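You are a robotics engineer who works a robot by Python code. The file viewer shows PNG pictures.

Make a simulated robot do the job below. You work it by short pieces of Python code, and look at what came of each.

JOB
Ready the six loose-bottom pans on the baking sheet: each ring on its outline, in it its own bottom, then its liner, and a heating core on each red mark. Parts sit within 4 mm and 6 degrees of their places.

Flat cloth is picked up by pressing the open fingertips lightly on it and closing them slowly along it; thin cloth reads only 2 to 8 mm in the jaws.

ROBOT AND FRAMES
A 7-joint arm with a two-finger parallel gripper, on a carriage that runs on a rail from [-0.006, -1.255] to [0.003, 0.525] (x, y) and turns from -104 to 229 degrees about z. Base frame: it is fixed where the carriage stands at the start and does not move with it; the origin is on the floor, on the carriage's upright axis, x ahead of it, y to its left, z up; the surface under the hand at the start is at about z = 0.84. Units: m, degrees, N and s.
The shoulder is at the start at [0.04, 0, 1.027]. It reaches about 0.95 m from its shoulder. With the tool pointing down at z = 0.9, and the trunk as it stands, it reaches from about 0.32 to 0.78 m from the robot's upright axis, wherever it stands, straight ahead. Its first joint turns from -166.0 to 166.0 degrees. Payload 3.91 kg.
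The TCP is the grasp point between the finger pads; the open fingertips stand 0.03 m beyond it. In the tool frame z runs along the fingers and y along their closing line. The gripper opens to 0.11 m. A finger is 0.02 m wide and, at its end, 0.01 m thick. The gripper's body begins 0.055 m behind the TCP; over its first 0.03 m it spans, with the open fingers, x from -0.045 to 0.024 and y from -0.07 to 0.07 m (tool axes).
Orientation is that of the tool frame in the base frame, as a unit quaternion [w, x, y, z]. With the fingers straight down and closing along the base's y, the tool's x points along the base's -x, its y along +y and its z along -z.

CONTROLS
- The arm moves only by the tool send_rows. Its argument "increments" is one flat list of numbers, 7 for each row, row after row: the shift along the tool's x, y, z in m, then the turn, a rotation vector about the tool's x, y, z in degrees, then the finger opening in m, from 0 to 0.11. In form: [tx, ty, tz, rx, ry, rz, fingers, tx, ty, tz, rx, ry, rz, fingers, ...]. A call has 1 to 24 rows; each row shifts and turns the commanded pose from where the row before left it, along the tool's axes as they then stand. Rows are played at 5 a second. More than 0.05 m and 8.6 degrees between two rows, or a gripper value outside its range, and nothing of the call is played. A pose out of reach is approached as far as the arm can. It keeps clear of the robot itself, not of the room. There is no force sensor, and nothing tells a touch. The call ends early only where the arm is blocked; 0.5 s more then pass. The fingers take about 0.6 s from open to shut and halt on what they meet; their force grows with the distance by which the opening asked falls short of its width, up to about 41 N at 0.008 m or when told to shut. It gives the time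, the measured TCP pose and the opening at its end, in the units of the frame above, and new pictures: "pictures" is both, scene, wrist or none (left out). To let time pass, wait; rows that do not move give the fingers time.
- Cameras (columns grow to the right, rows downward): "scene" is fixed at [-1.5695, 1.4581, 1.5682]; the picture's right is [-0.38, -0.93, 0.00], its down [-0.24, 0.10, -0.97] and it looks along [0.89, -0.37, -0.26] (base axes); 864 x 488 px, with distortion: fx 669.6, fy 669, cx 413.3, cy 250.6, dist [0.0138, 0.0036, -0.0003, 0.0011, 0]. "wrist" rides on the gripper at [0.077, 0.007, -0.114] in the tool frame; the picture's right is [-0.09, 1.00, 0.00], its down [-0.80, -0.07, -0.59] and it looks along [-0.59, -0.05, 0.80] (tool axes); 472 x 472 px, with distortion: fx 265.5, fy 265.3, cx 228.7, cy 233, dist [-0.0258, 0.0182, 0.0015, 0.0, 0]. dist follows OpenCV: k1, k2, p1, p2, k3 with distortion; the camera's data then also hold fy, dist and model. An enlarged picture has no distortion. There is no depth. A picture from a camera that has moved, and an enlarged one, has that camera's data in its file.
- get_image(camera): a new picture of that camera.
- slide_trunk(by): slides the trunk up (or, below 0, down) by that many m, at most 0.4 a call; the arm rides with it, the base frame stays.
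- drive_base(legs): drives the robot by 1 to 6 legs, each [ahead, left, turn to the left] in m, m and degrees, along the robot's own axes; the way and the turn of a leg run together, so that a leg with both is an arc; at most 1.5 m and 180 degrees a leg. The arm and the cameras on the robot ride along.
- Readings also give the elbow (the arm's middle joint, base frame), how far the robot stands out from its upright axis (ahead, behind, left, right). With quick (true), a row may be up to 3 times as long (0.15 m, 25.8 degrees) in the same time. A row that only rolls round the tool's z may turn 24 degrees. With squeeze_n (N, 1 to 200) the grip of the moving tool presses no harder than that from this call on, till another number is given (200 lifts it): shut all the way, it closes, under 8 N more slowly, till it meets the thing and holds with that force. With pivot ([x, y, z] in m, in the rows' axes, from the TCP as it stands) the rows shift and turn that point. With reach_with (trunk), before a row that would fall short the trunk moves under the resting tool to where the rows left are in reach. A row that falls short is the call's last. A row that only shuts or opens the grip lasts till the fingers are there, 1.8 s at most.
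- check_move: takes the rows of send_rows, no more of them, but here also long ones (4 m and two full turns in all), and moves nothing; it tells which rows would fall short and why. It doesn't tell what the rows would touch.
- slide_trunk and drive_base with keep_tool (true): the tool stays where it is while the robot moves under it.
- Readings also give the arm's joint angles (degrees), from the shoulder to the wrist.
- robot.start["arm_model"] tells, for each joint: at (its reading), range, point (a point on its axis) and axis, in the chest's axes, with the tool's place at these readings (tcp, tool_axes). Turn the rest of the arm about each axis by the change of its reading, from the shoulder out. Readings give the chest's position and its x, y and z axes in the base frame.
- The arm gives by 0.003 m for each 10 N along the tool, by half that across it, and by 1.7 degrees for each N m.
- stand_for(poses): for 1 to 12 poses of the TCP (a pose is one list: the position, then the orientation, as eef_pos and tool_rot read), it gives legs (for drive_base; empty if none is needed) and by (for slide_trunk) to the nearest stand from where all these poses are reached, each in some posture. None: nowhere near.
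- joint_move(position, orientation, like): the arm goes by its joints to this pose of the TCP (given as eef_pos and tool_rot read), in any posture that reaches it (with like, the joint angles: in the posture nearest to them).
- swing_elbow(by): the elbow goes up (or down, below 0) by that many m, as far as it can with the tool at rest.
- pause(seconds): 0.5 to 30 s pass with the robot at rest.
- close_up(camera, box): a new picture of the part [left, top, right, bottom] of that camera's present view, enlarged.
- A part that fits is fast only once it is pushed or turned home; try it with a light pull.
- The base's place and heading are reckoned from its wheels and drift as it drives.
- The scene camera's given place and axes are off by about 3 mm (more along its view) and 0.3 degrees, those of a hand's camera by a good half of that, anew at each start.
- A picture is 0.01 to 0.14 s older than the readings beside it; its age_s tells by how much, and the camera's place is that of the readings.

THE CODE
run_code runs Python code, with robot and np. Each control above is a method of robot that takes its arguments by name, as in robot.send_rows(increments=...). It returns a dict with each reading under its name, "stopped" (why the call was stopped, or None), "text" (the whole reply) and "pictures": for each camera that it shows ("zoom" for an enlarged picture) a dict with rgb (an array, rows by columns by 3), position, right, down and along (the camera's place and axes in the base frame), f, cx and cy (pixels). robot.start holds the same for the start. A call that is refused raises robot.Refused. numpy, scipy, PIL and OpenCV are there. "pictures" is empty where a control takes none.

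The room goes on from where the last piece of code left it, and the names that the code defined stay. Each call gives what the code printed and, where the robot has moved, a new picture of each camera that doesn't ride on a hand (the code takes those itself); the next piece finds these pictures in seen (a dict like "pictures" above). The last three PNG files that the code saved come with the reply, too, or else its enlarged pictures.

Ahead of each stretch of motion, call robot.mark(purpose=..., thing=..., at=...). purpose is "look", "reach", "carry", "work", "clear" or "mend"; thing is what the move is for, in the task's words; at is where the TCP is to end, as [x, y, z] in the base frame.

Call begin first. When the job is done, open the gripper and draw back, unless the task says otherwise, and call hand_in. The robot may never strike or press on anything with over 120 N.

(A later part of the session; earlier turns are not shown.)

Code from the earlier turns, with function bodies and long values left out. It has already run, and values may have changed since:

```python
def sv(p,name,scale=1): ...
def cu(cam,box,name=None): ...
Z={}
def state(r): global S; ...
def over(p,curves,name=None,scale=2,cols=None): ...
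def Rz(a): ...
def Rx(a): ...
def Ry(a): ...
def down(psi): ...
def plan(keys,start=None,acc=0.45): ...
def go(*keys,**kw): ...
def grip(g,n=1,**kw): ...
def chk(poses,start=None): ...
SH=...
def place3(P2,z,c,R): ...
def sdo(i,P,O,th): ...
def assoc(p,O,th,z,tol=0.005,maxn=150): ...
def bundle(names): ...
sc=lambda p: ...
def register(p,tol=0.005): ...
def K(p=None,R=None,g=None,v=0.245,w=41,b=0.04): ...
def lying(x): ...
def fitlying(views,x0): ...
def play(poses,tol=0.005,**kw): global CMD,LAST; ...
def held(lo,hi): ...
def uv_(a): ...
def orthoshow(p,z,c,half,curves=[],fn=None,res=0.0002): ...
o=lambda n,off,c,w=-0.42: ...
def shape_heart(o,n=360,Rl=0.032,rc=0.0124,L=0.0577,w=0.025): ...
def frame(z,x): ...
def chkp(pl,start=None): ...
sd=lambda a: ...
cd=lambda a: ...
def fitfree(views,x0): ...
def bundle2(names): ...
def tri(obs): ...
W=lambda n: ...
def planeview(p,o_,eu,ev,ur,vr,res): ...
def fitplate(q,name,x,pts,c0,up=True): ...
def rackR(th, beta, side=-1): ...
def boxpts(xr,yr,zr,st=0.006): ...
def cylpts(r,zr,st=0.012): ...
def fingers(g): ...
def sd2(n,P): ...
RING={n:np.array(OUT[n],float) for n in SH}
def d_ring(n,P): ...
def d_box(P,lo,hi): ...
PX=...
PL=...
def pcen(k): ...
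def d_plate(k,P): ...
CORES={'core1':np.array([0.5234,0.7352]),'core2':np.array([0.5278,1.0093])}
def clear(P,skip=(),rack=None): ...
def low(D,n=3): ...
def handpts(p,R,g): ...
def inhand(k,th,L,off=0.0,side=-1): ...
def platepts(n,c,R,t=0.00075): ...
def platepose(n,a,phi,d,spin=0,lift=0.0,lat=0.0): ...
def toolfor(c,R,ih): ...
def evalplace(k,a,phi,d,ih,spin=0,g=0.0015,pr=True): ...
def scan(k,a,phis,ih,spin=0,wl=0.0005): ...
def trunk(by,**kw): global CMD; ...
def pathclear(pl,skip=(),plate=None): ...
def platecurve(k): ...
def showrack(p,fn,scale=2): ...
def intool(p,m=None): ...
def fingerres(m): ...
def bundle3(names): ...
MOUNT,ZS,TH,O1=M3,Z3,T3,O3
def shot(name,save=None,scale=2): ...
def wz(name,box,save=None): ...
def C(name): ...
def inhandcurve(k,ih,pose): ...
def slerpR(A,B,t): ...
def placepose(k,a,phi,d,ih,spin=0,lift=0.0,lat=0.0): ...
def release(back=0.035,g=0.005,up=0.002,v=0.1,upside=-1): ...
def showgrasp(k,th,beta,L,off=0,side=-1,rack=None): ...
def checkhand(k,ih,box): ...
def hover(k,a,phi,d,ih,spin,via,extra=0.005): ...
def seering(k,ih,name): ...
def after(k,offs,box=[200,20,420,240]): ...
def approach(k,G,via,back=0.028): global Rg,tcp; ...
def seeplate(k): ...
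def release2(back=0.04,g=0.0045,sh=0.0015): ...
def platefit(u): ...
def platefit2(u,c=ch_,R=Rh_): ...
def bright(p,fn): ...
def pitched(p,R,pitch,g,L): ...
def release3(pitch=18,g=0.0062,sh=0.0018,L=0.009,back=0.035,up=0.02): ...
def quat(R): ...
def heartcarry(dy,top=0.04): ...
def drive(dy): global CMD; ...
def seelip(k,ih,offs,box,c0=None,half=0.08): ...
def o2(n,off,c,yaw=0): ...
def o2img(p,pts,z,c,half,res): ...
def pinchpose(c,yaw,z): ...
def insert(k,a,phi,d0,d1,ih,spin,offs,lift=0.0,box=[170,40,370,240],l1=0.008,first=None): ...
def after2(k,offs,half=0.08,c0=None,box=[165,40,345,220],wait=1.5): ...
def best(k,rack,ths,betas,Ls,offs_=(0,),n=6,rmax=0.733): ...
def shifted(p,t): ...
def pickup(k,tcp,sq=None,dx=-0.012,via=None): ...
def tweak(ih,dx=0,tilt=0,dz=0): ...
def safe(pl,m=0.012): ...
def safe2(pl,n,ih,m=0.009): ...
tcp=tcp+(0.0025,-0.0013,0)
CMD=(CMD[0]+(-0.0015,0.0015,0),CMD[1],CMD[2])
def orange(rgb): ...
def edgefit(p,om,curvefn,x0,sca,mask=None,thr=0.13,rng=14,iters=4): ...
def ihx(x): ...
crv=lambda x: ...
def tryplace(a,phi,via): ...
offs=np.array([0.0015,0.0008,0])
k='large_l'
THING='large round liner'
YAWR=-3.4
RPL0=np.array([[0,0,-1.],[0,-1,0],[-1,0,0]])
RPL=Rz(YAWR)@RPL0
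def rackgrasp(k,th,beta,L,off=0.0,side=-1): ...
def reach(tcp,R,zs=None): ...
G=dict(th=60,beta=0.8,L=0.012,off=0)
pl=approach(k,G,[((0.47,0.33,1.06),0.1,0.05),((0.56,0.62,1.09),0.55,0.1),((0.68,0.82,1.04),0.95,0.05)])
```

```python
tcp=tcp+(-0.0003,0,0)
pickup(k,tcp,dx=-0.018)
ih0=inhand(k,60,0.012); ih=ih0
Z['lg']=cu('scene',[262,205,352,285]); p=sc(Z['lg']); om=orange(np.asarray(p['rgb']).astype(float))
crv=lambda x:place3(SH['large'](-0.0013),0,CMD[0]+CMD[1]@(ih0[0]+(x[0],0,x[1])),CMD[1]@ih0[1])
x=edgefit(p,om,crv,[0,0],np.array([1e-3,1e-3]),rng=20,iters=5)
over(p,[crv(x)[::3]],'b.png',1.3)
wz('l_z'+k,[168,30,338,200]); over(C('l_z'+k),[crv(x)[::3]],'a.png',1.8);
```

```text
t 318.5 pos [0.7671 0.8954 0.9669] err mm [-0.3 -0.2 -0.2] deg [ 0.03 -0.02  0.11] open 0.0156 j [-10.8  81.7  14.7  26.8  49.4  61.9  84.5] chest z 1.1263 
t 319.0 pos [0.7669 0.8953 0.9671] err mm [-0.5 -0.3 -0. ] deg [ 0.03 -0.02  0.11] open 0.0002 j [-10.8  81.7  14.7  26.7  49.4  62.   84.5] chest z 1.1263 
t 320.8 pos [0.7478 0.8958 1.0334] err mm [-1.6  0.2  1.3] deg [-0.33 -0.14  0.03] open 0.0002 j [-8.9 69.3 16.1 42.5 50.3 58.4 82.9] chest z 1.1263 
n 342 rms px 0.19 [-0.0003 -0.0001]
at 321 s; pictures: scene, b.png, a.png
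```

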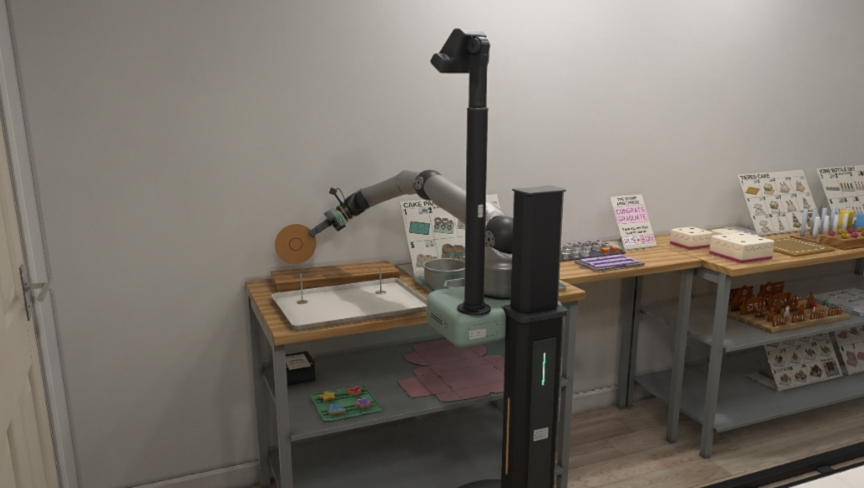

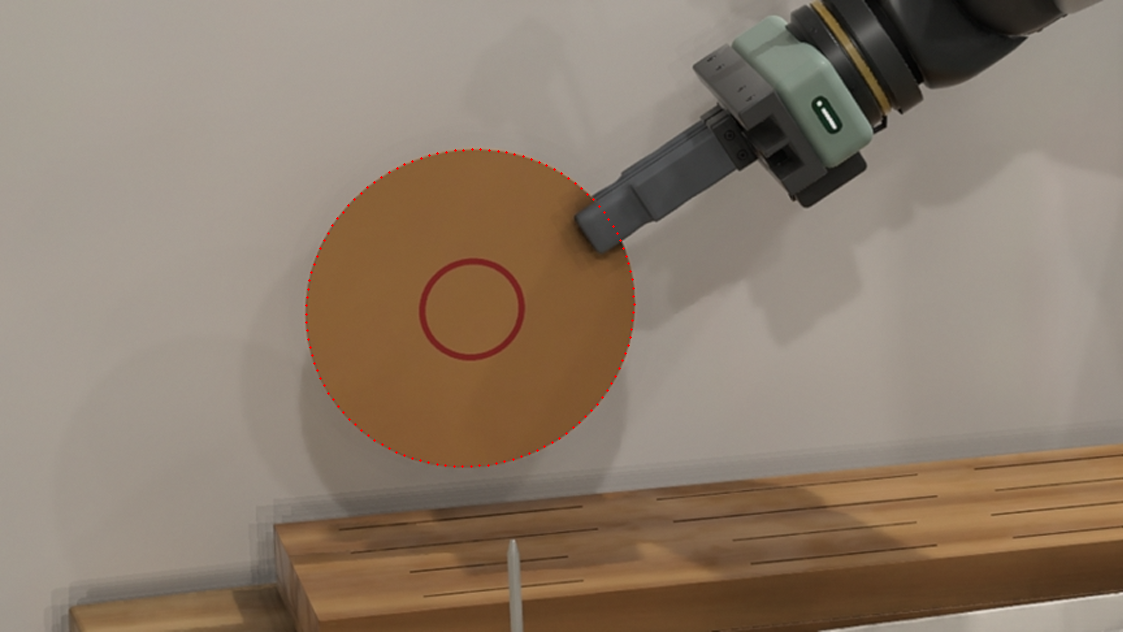

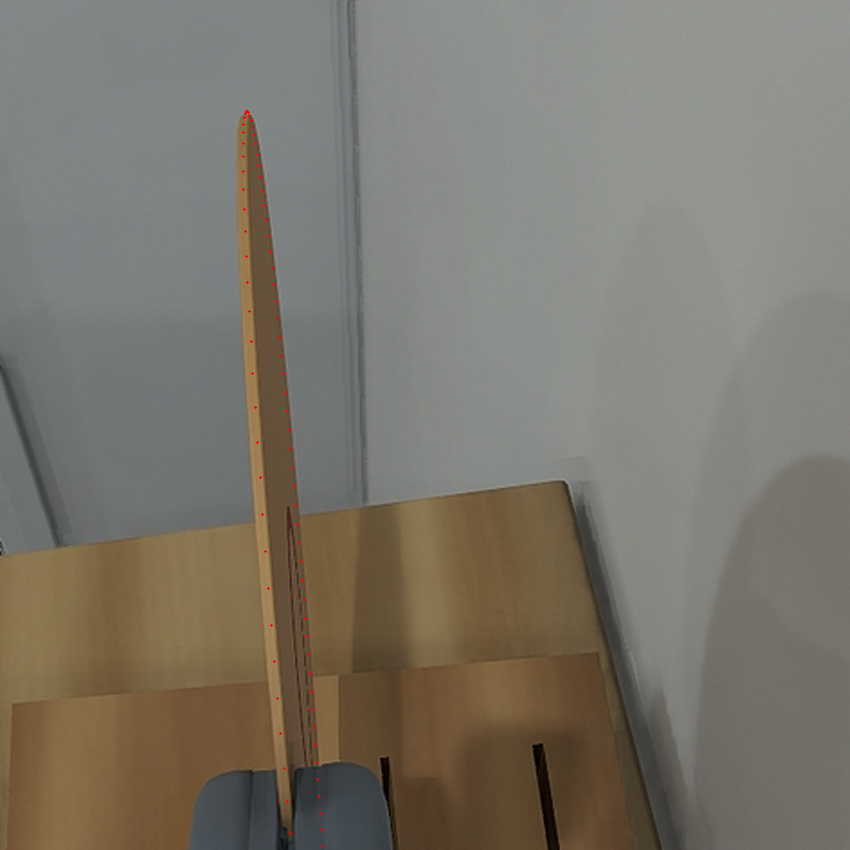

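```python
ih=(ih0[0]+(-0.0005,0,0),ih0[1]); PHI=33.5
evalplace(k,-90,PHI,0.004,ih,60)
pl,hp=hover(k,-90,PHI,0.001,ih,60,[((0.70,0.84,1.11),0.12,0.05),((0.63,0.75,1.15),0.4,0.05),((0.55,0.62,1.12),0.82,0.06)])
fp,fR=placepose(k,-90,PHI,0.004,ih,60,lift=0.0025)
assert 'every row' in chkp(pl+[(fp,fR,0.0)]); safe2(pl,'large',ih,0.015)
robot.mark(purpose='carry',thing=THING,at=list(fp))
play(pl); held(-0.0005,0.004); shot('h_'+k); p=C('h_'+k)
wz('h_z'+k,[168,30,338,200]); over(C('h_z'+k),[inhandcurve(k,ih,CMD)[::3]],'a.png',1.6)
orthoshow(p,ZS+0.0735,RING['large'],0.095,[o('large',0.0076,RING['large']),o('large',0.0008,RING['large'])],'b.png')
orthoshow(p,ZS,RING['large'],0.095,[o('large',0.0012,RING['large']),o('large',0.005,RING['large'])],'c.png');
```

```text
large_l a -90 phi 33 d 4.0: wall 0.9 onlip -0.1 | ring_large 4.7 core1 42.1 table 47.9 | wrist [0.517 0.733 1.049] 0.526
[0.5161 0.5649 1.0168] ring_large 15.4 ring_square 34.1 core1 50.3 rack 50.4 wall 53.2 max reach 0.721
21 rows: every row is in reach
t 325.2 pos [0.5153 0.5646 1.0165] err mm [-0.8 -0.3 -0.3] deg [ 0.04 -0.12 -0.06] open 0.0002 j [-29.6  39.7  -9.1 103.9 -47.5  72.4  52.7] chest z 1.1263
at 325 s; pictures: scene, a.png, b.png, c.png
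```

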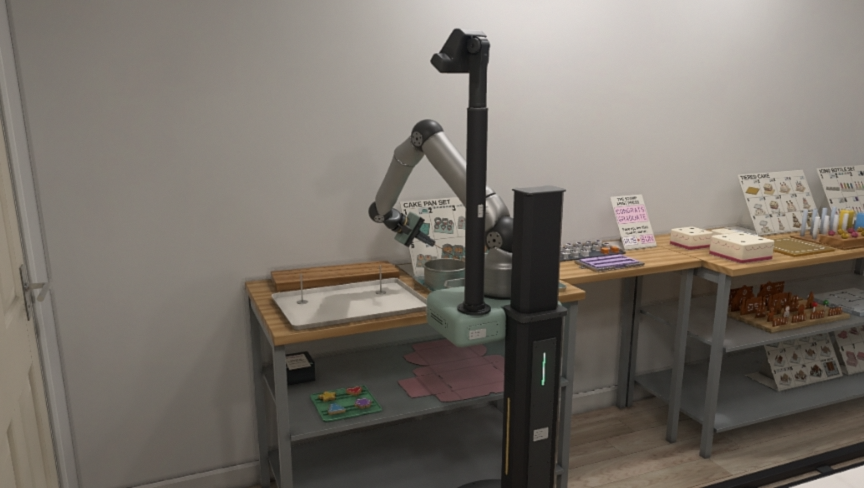

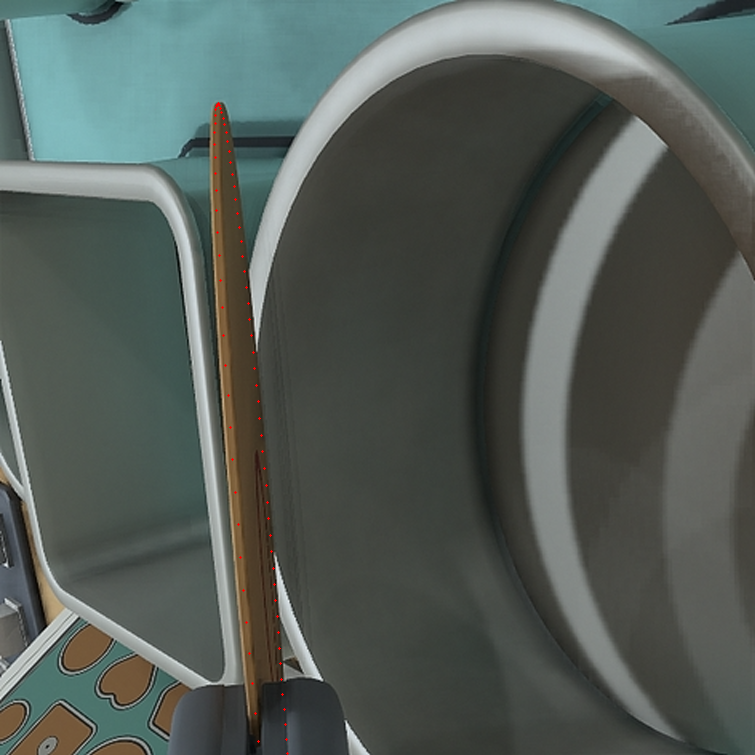

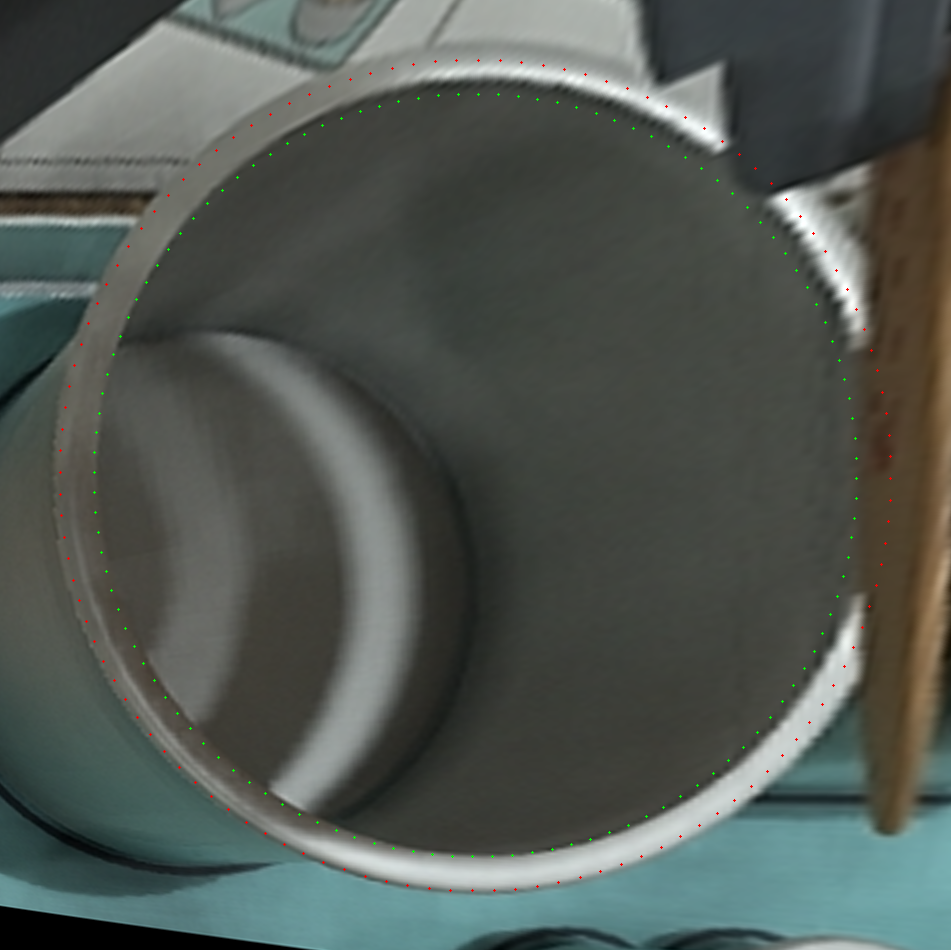

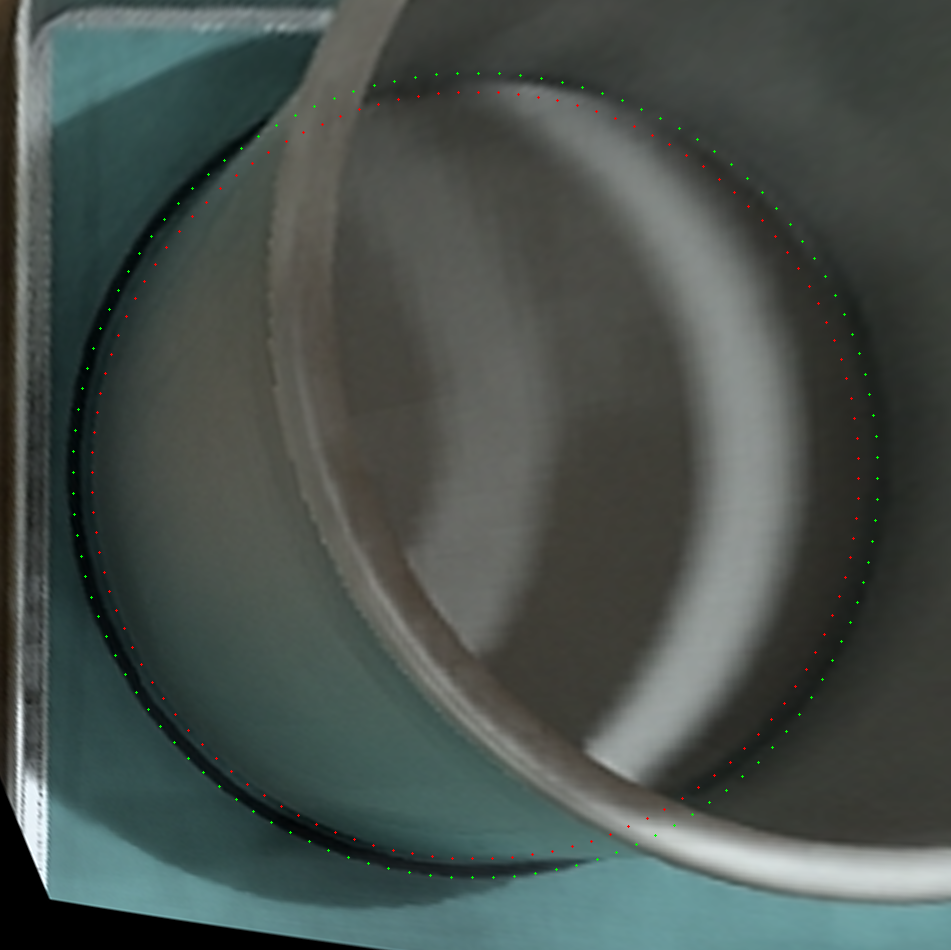

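```python
offs=np.array([0.0002,0.0006,0])
insert(k,-90,PHI,-0.0005,0.003,ih,60,offs,lift=0.0035)
orthoshow(C('p_'+k),ZS,RING['large'],0.095,[o('large',0.0012,RING['large']+offs[:2]),o('large',0.005,RING['large']+offs[:2])],'d.png')
release3(pitch=16,g=0.006,sh=0.0015,L=0.011,back=0.035,up=0.025)
after2(k,offs,half=0.095,box=[130,20,350,240])
```

```text
8 rows: every row is in reach
t 327.1 pos [0.5168 0.563  0.9383] err mm [ 0.5 -0.5 -1. ] deg [ 0.04 -0.12 -0.06] open 0.0002 j [-29.6  48.9  -9.3 102.7 -48.1  66.7  58.4] chest z 1.1263 
t 327.9 pos [0.5145 0.5626 0.9405] err mm [-1.8 -0.1 -0.1] deg [ 0.19 -0.12 -0.06] open 0.0066 j [-29.6  48.7  -9.4 102.9 -48.1  66.7  58.4] chest z 1.1263 
t 329.8 pos [0.5162 0.5823 0.9953] err mm [-0.3  1.  -0.3] deg [ 0.01  0.1  -0.  ] open 0.0066 j [-23.5  36.4  -3.9 105.3 -40.3  62.2  48.2] chest z 1.1263
at 330 s; pictures: scene, a.png, b.png, c.png
```

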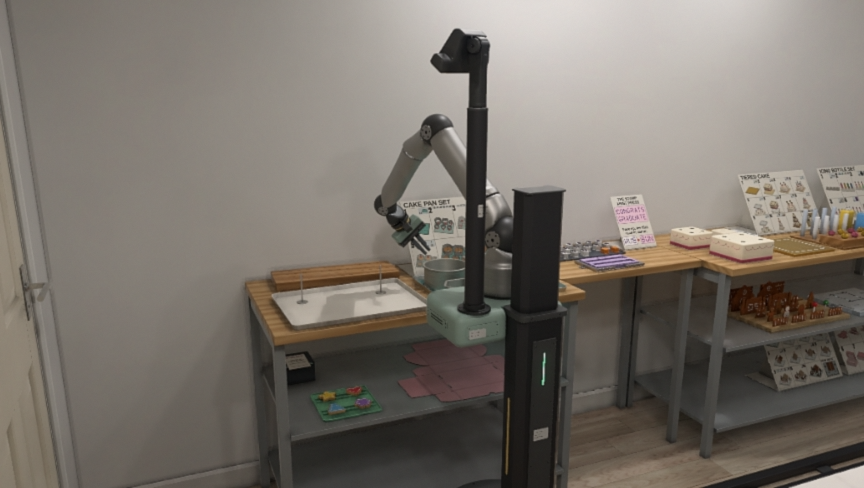

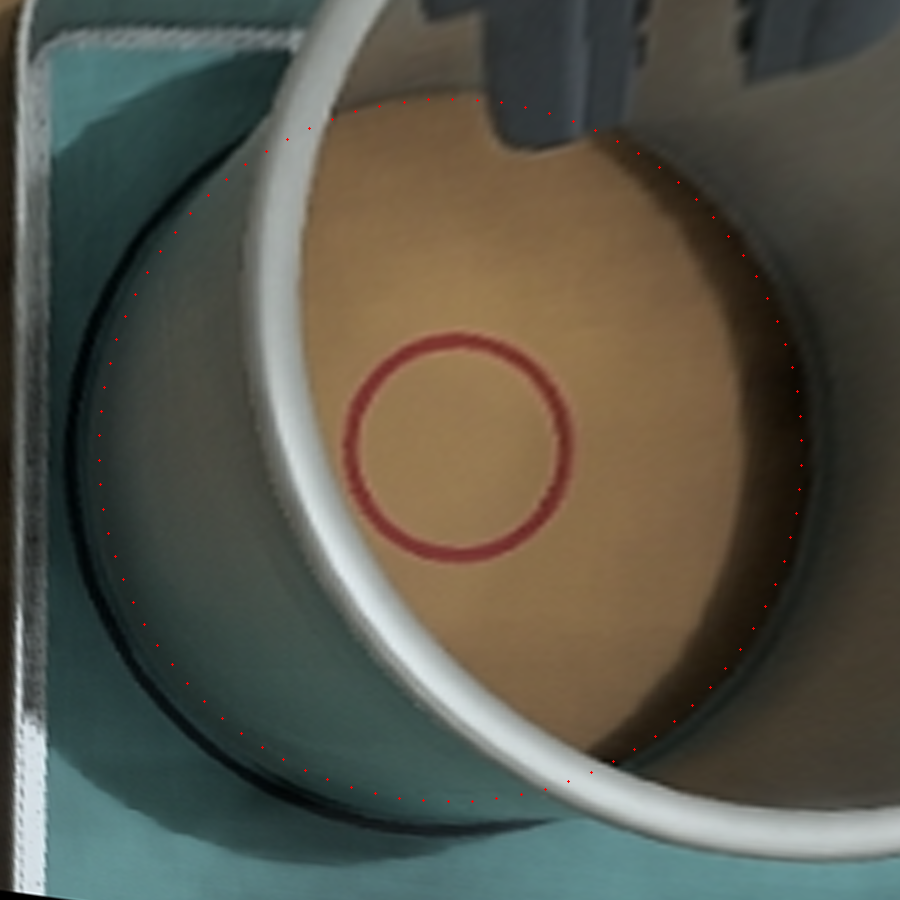

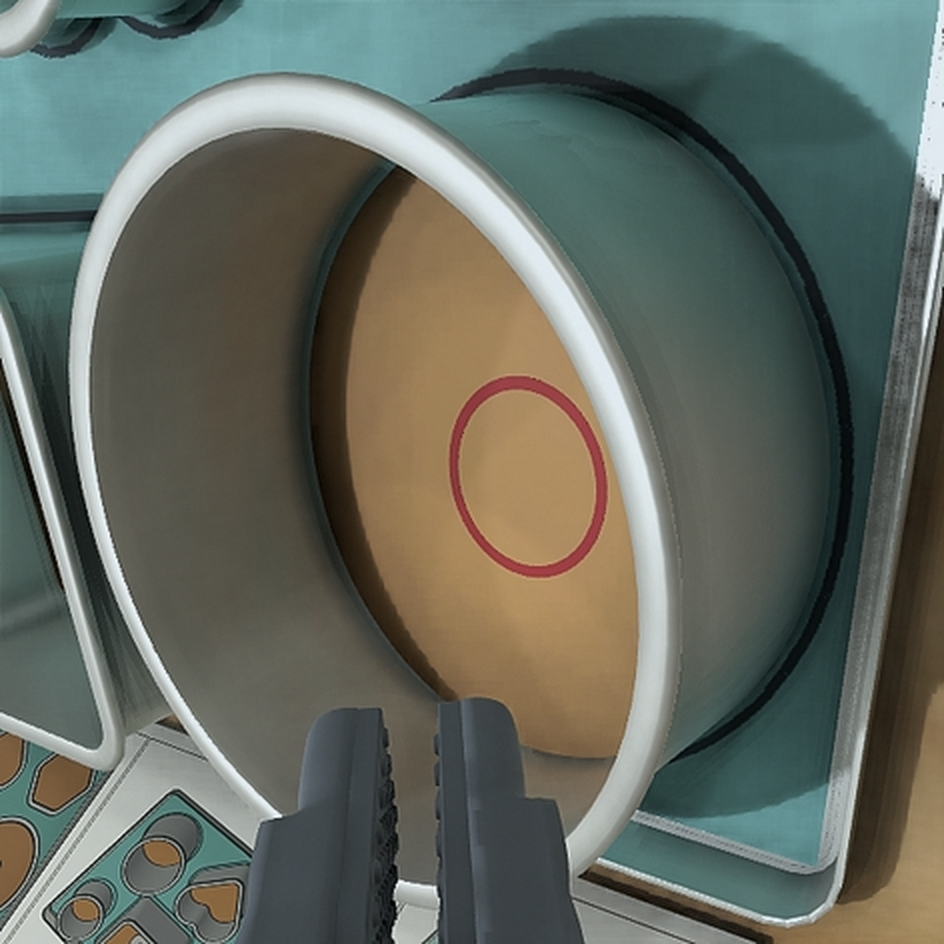

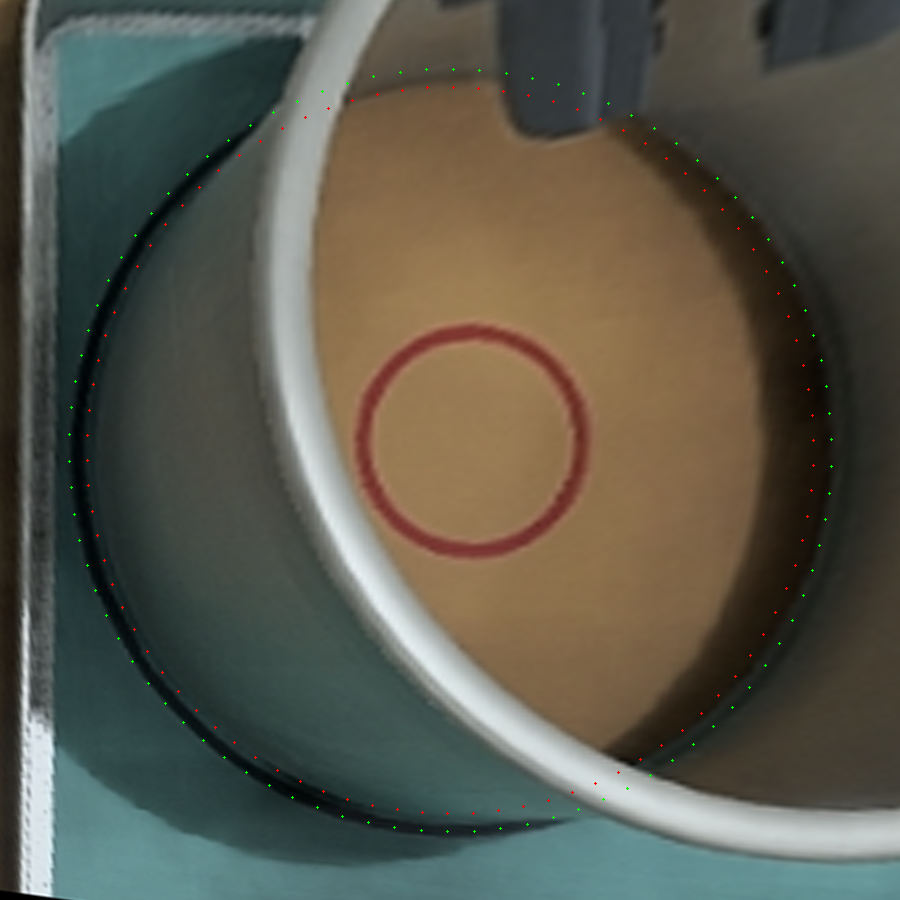

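```python
THING='heating core'; RC=down(0); ZG=0.937
c=CORES['core1']
pl=plan([K((0.519,0.64,1.012),slerpR(CMD[1],RC,0.6),0.02,b=0.04),K((c[0],c[1],0.988),RC,0.022,v=0.18)])
print(pathclear(pl)); safe(pl,0.01); assert 'every row' in chkp(pl)
robot.mark(purpose='reach',thing=THING,at=[*c,ZG])
play(pl)
def corecurves(c,z0=0.8425):
    t=np.linspace(0,2*np.pi,60,endpoint=False); return [np.c_[c[0]+0.019*np.cos(t),c[1]+0.019*np.sin(t),np.full(60,z0+0.0015)],np.c_[np.full(21,c[0]),np.full(21,c[1]),np.linspace(z0,z0+0.1,21)]]
shot('c1'); over(C('c1'),corecurves(c),'a.png',2)
wz('c1z',[175,85,295,205]); over(C('c1z'),corecurves(c),'b.png',2)
Z['c1']=cu('scene',[355,245,410,300]); over(sc(Z['c1']),corecurves(c),'c.png',1.3);
```

```text
core1 14.1 ring_large 47.9 table 96.0 ring_hex 126.7 card 139.9
8 rows: every row is in reach
t 331.9 pos [0.523  0.7352 0.9883] err mm [-0.4  0.   0.3] deg [ 0.23  0.11 -0.11] open 0.0216 j [-10.7  34.5  15.3 101.6 -11.9  45.5  32.6] chest z 1.1264
at 332 s; pictures: scene, a.png, b.png, c.png
```

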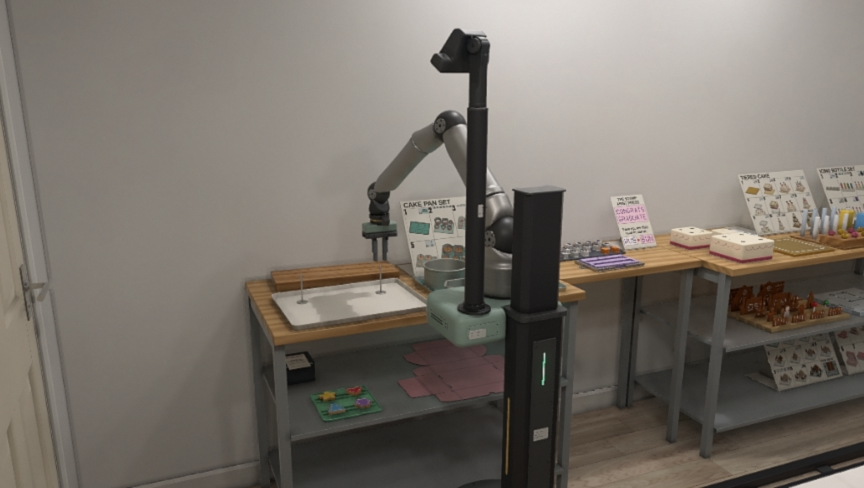

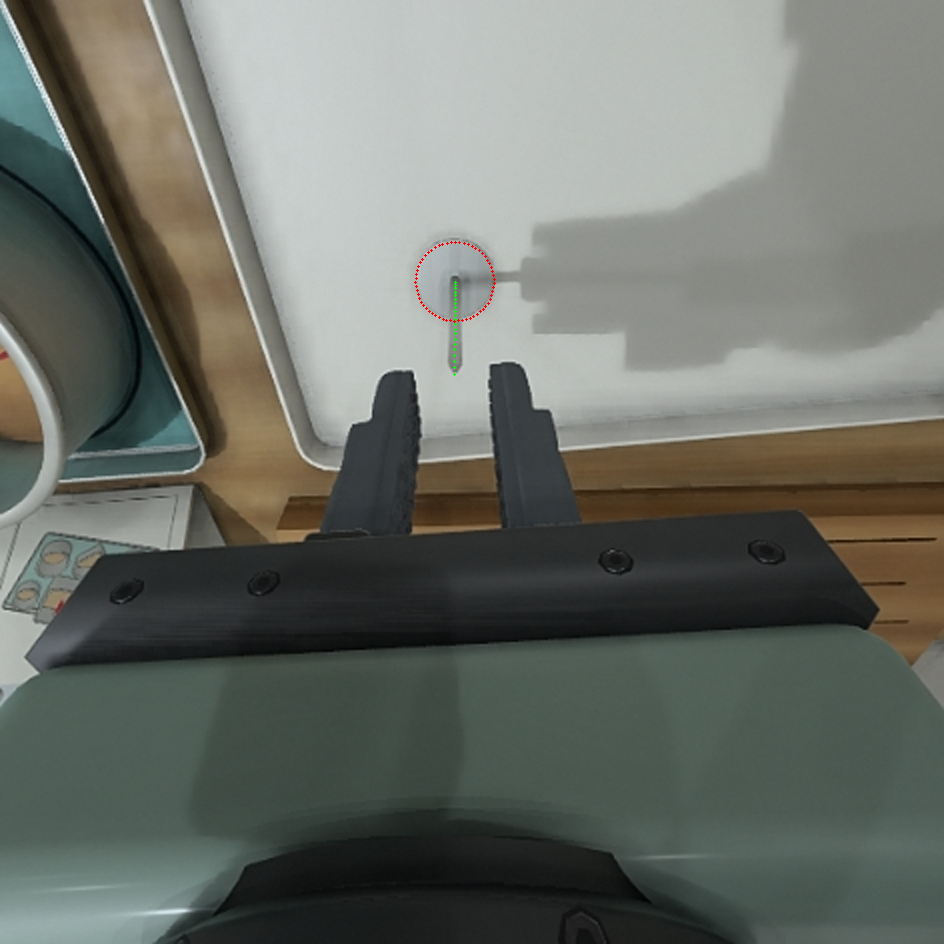

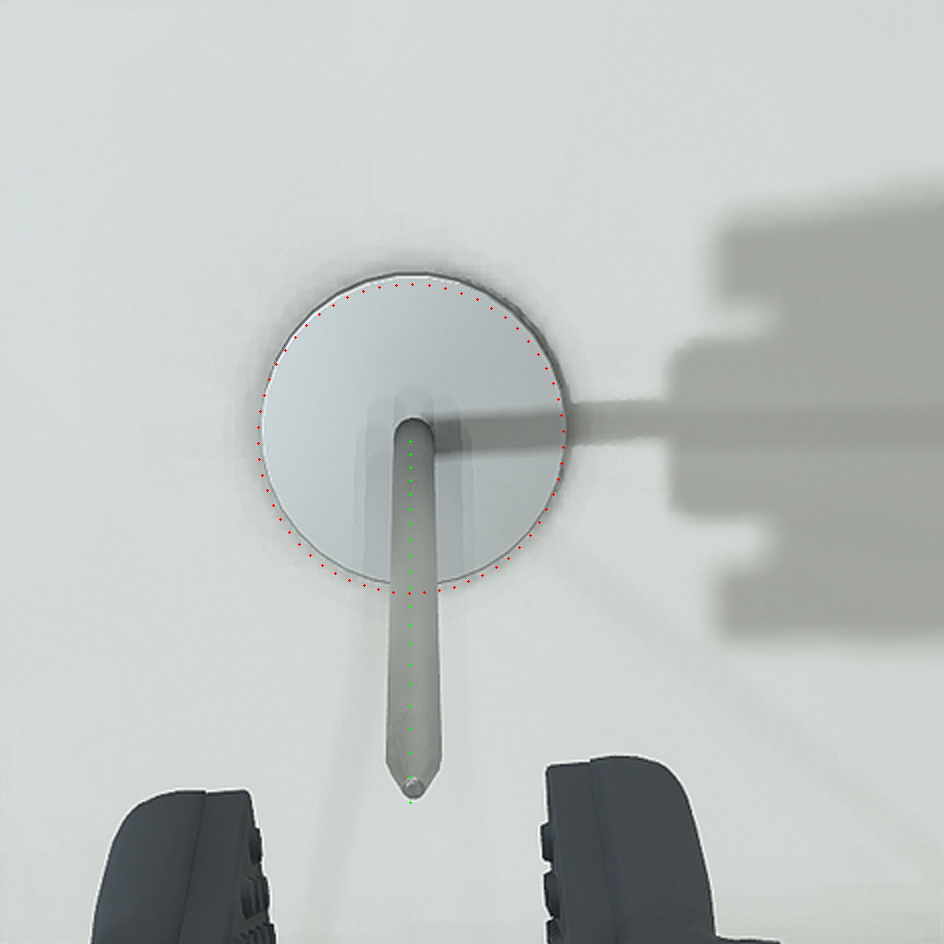

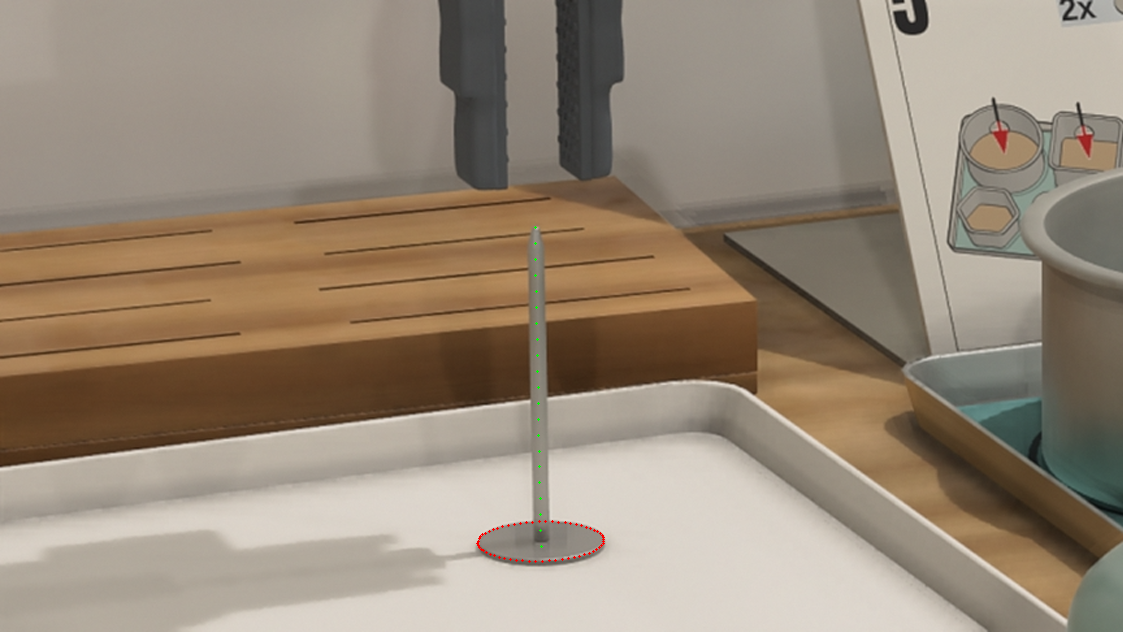

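```python
g1=np.array([0.5223,0.7355,ZG])
go(K(g1+(0,0,0.02),RC,0.018,v=0.12,b=0.005),K(g1,RC,0.012,v=0.06)); grip(0.0); held(0.002,0.006)
m1=RING['square']+(0.0020,0.0); ZPL=ZG+0.0042
CORES_ALL=dict(CORES); CORES={'core2':CORES_ALL['core2']}
robot.mark(purpose='carry',thing=THING,at=[*m1,ZPL])
pl=plan([K(g1+(0,-0.005,0.11),v=0.2,b=0.05),K((m1[0],m1[1],1.047),b=0.035),K((m1[0],m1[1],ZPL+0.012),v=0.12)])
def discpts(p): t=np.linspace(0,2*np.pi,40); return np.c_[p[0]+0.019*np.cos(t),p[1]+0.019*np.sin(t),np.full(40,p[2]-(ZG-0.8425))]
print(min(min(v for n,v in clear(discpts(q[0])).items() if n.startswith('ring')) for q in pl),pathclear(pl)); assert 'every row' in chkp(pl)
assert min(min(v for n,v in clear(discpts(q[0])).items() if n.startswith('ring')) for q in pl)>0.015
play(pl); held(0.002,0.006)
shot('c1h'); wz('c1hz',[160,90,300,230]); p=C('c1hz'); over(p,corecurves(m1,CMD[0][2]-(ZG-0.8425)),'a.png',2)
orthoshow(p,ZS+0.0042,m1,0.04,[],'b.png',res=0.0001);
```

```text
t 333.3 pos [0.5222 0.7354 0.9352] err mm [-0.1 -0.1 -1.8] deg [ 0.   -0.11 -0.11] open 0.0124 j [-12.3  39.4  13.3 102.8 -13.5  39.2  34.2] chest z 1.1264 
t 333.9 pos [0.5221 0.7355 0.9352] err mm [-0.2  0.  -1.8] deg [ 0.   -0.11 -0.11] open 0.0038 j [-12.3  39.4  13.4 102.8 -13.5  39.2  34.2] chest z 1.1264 
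0.03404895867586928 ring_square 51.9 table 59.1 ring_large 73.6 ring_small 81.2 ring_heart 101.9
16 rows: every row is in reach
t 337.5 pos [0.5267 0.3223 0.9517] err mm [-0.3 -0.1 -1.5] deg [ 0.   -0.11 -0.11] open 0.0038 j [ 30.3  37.8   8.2 101.7  -7.6  40.9 -17.1] chest z 1.1268
at 337 s; pictures: scene, a.png, b.png
```

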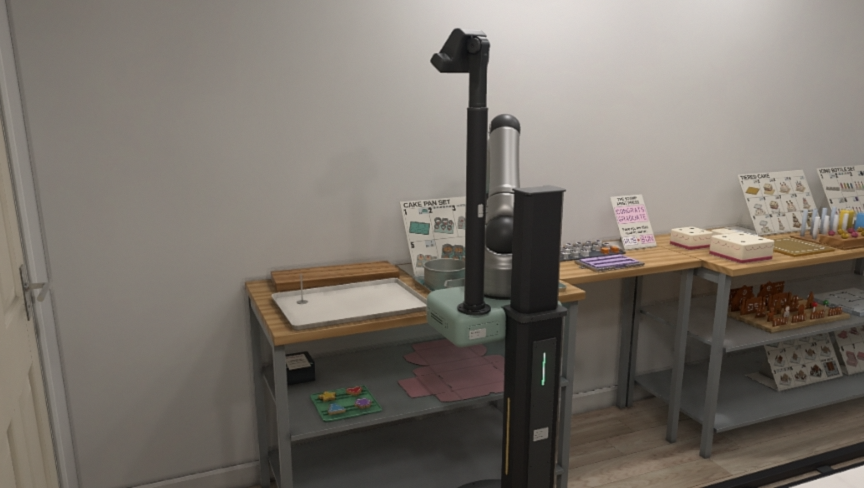

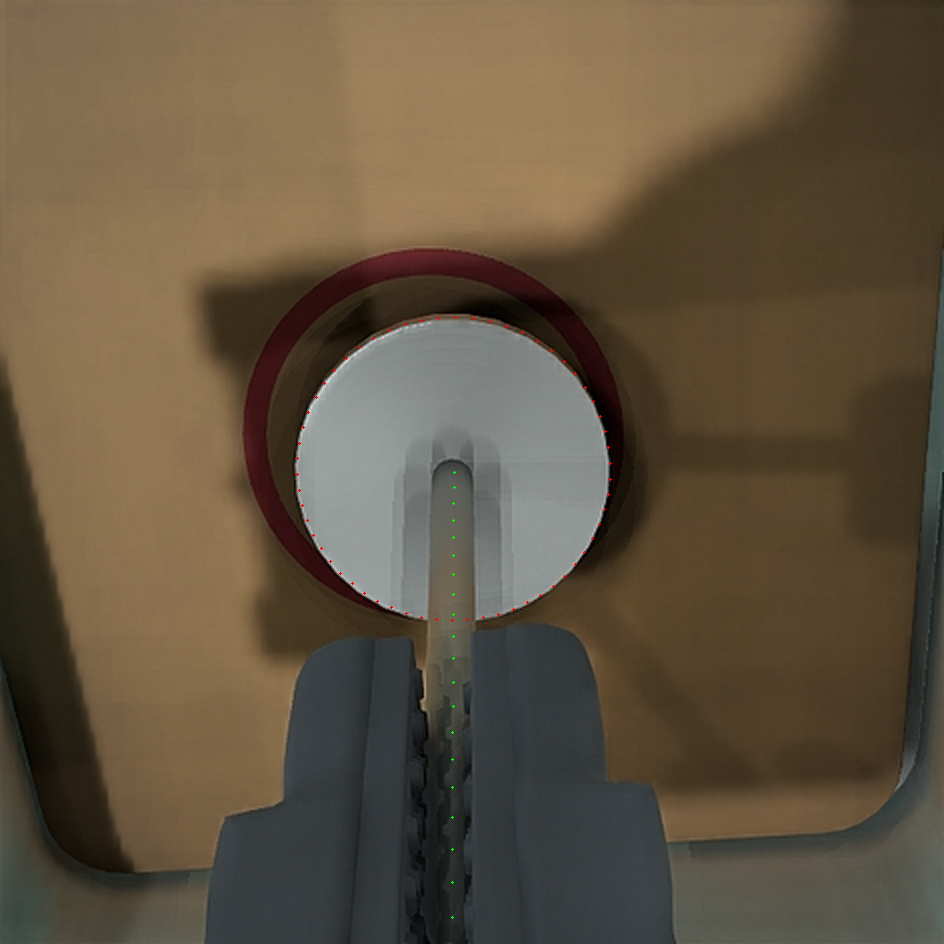

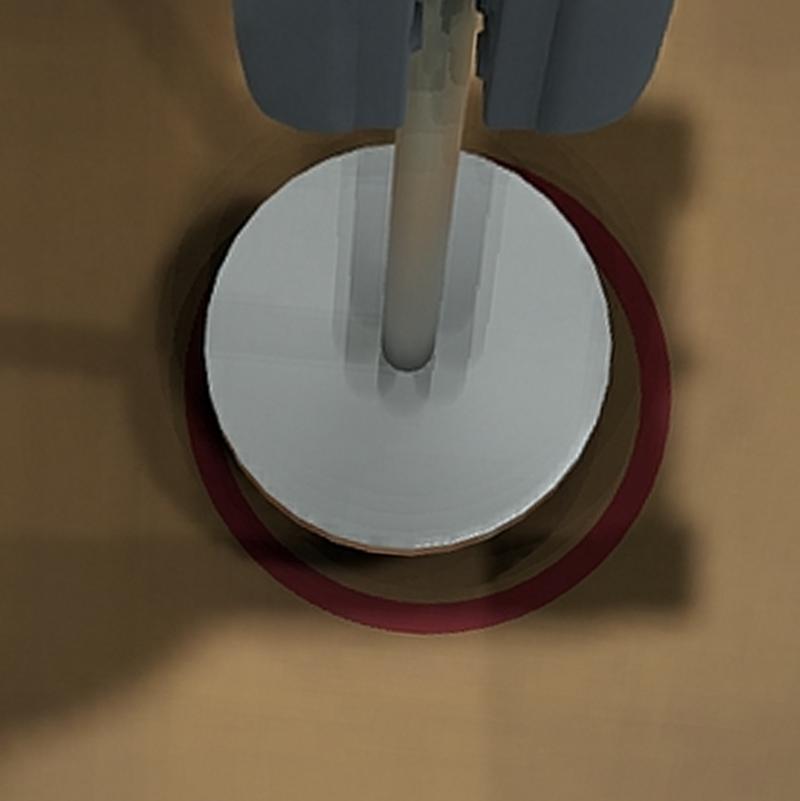

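```python
m1=m1+(0.0009,-0.0026)
go(K((*m1,ZPL+0.005),v=0.03,b=0.002),K((*m1,ZPL-0.0006),v=0.015))
robot.mark(purpose='clear',thing=THING,at=[*m1,0.998])
play([(CMD[0],CMD[1],g_) for g_ in (0.006,0.012,0.02)])
if S['open']<0.014: grip(0.02)
go(K((*m1,0.998),v=0.14))
shot('c1r'); wz('c1rz',[150,60,310,220]); p=C('c1rz'); over(p,corecurves(m1,ZS+0.0042),'a.png',2)
orthoshow(p,ZS+0.0042,m1,0.04,[],'b.png',res=0.0001); sv(C('c1r'),'c.png',2)
```

```text
t 338.4 pos [0.5268 0.3215 0.9435] err mm [-1.1  1.7  2.9] deg [ 0.11 -0.11 -0.11] open 0.0038 j [ 30.4  39.1   8.1 101.1  -7.7  40.3 -17.3] chest z 1.127 
t 339.6 pos [0.5281 0.3205 0.9406] err mm [0.2 0.7 0. ] deg [ 0.34 -0.11 -0.11] open 0.0198 j [ 30.5  39.4   8.2 101.1  -7.6  40.1 -17.4] chest z 1.1268 
t 340.9 pos [0.5273 0.32   0.9978] err mm [-0.6  0.2 -0.2] deg [ 0.34 -0.11 -0.11] open 0.0198 j [ 31.1  33.7   9.  100.1  -6.4  46.8 -18.3] chest z 1.1268
at 341 s; pictures: scene, a.png, b.png, c.png
```

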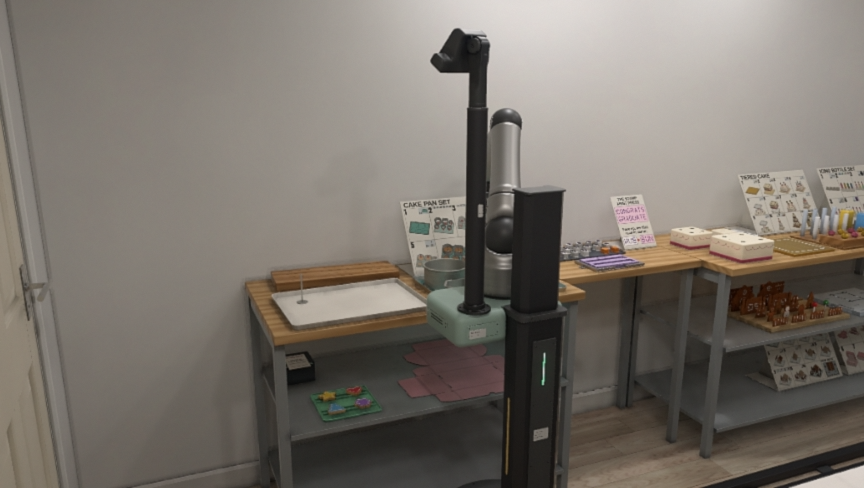

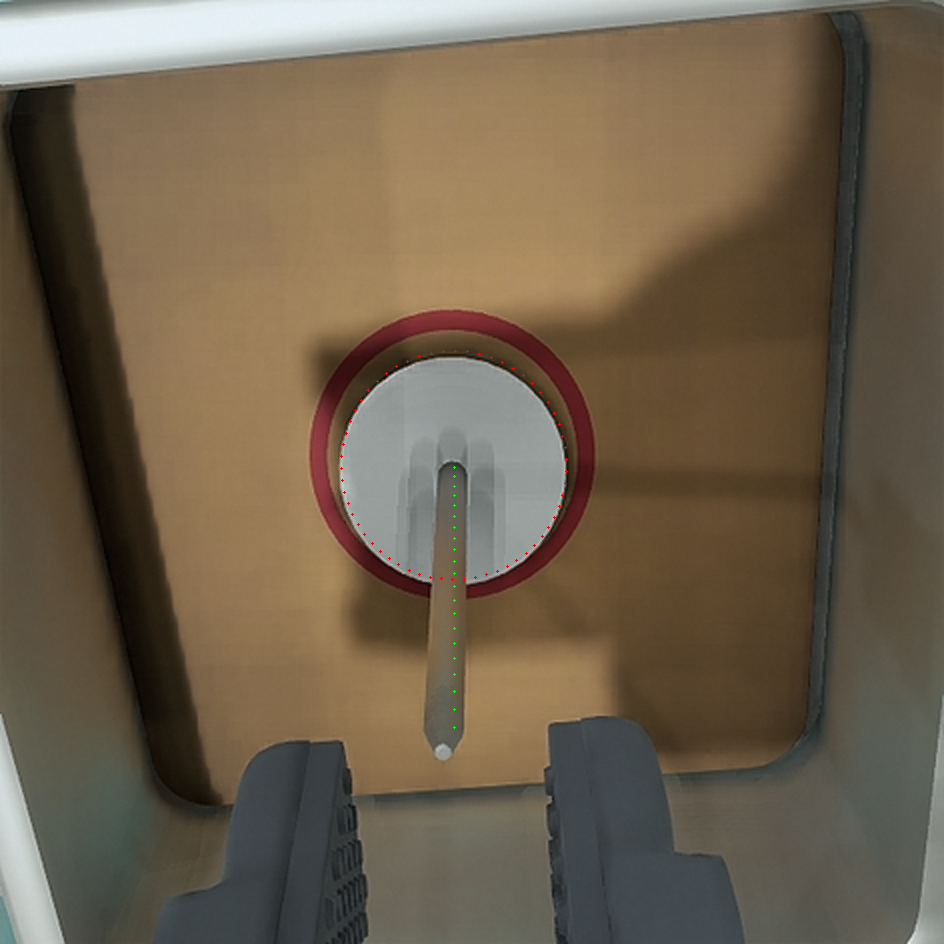

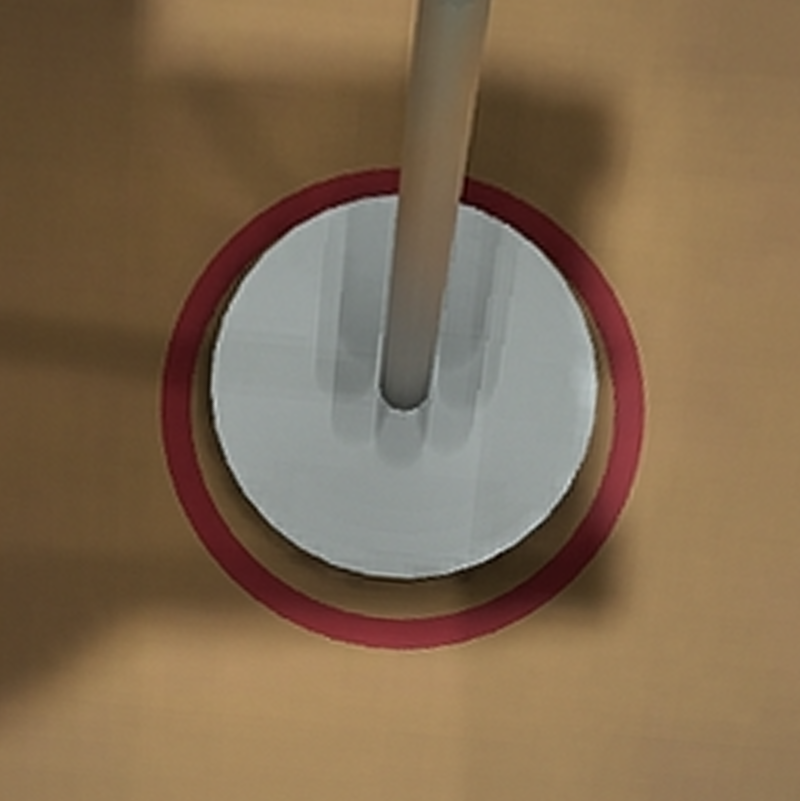

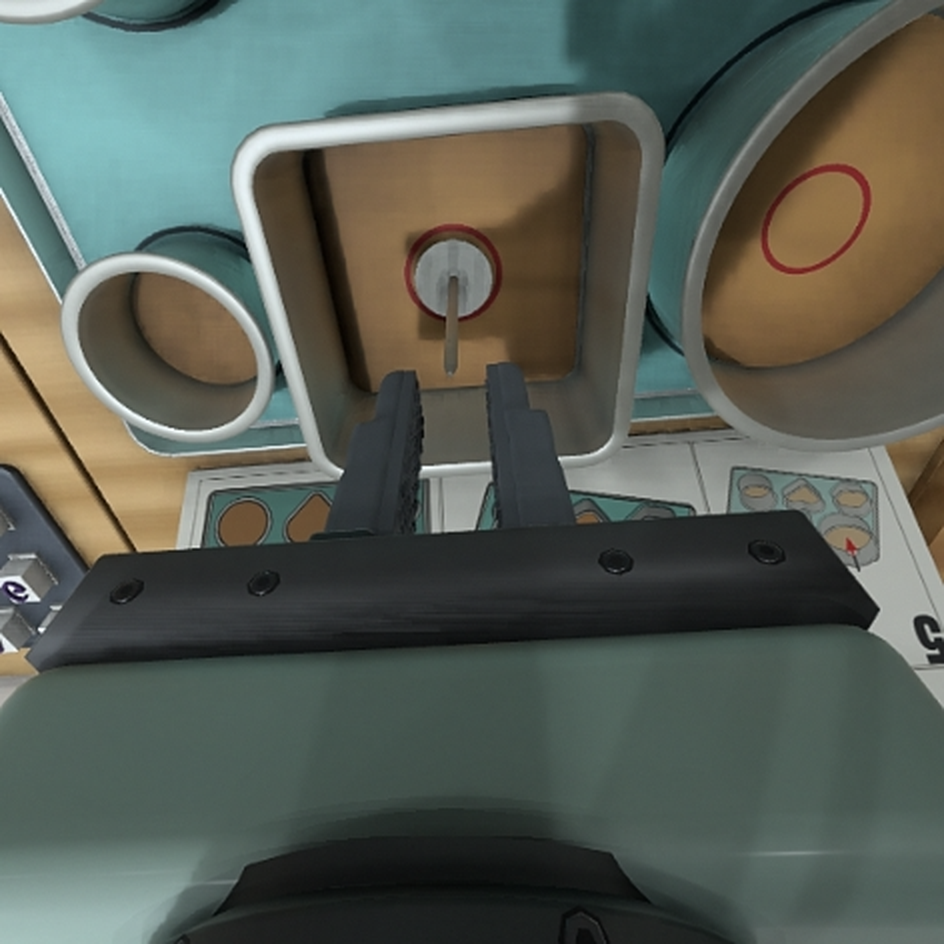

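```python
c=CORES_ALL['core2']; RC2=down(20)
pl=plan([K((0.528,0.42,1.008),RC,0.022,b=0.05),K((c[0],c[1]-0.06,1.003),RC2,b=0.04),K((c[0],c[1],0.988),RC2,0.022,v=0.18)])
print(pathclear(pl)); safe(pl,0.01); assert 'every row' in chkp(pl+[(np.r_[c,ZG],RC2,0.02)])
robot.mark(purpose='reach',thing=THING,at=[*c,ZG])
play(pl)
shot('c2'); wz('c2z',[175,85,295,205]); over(C('c2z'),corecurves(c),'a.png',2)
orthoshow(C('c2z'),0.8445,c,0.03,[corecurves(c)[0][:,:2]],'b.png',res=0.0001);
```

```text
core2 14.8 ring_square 54.1 ring_large 58.1 table 96.0 ring_small 108.6
18 rows: every row is in reach
t 344.8 pos [0.5264 1.0096 0.9872] err mm [-1.4  0.3 -0.8] deg [ 0.    0.   -0.19] open 0.0218 j [-36.   57.5  17.1  57.6 -15.7  66.9  32.6] chest z 1.1266
at 345 s; pictures: scene, a.png, b.png
```

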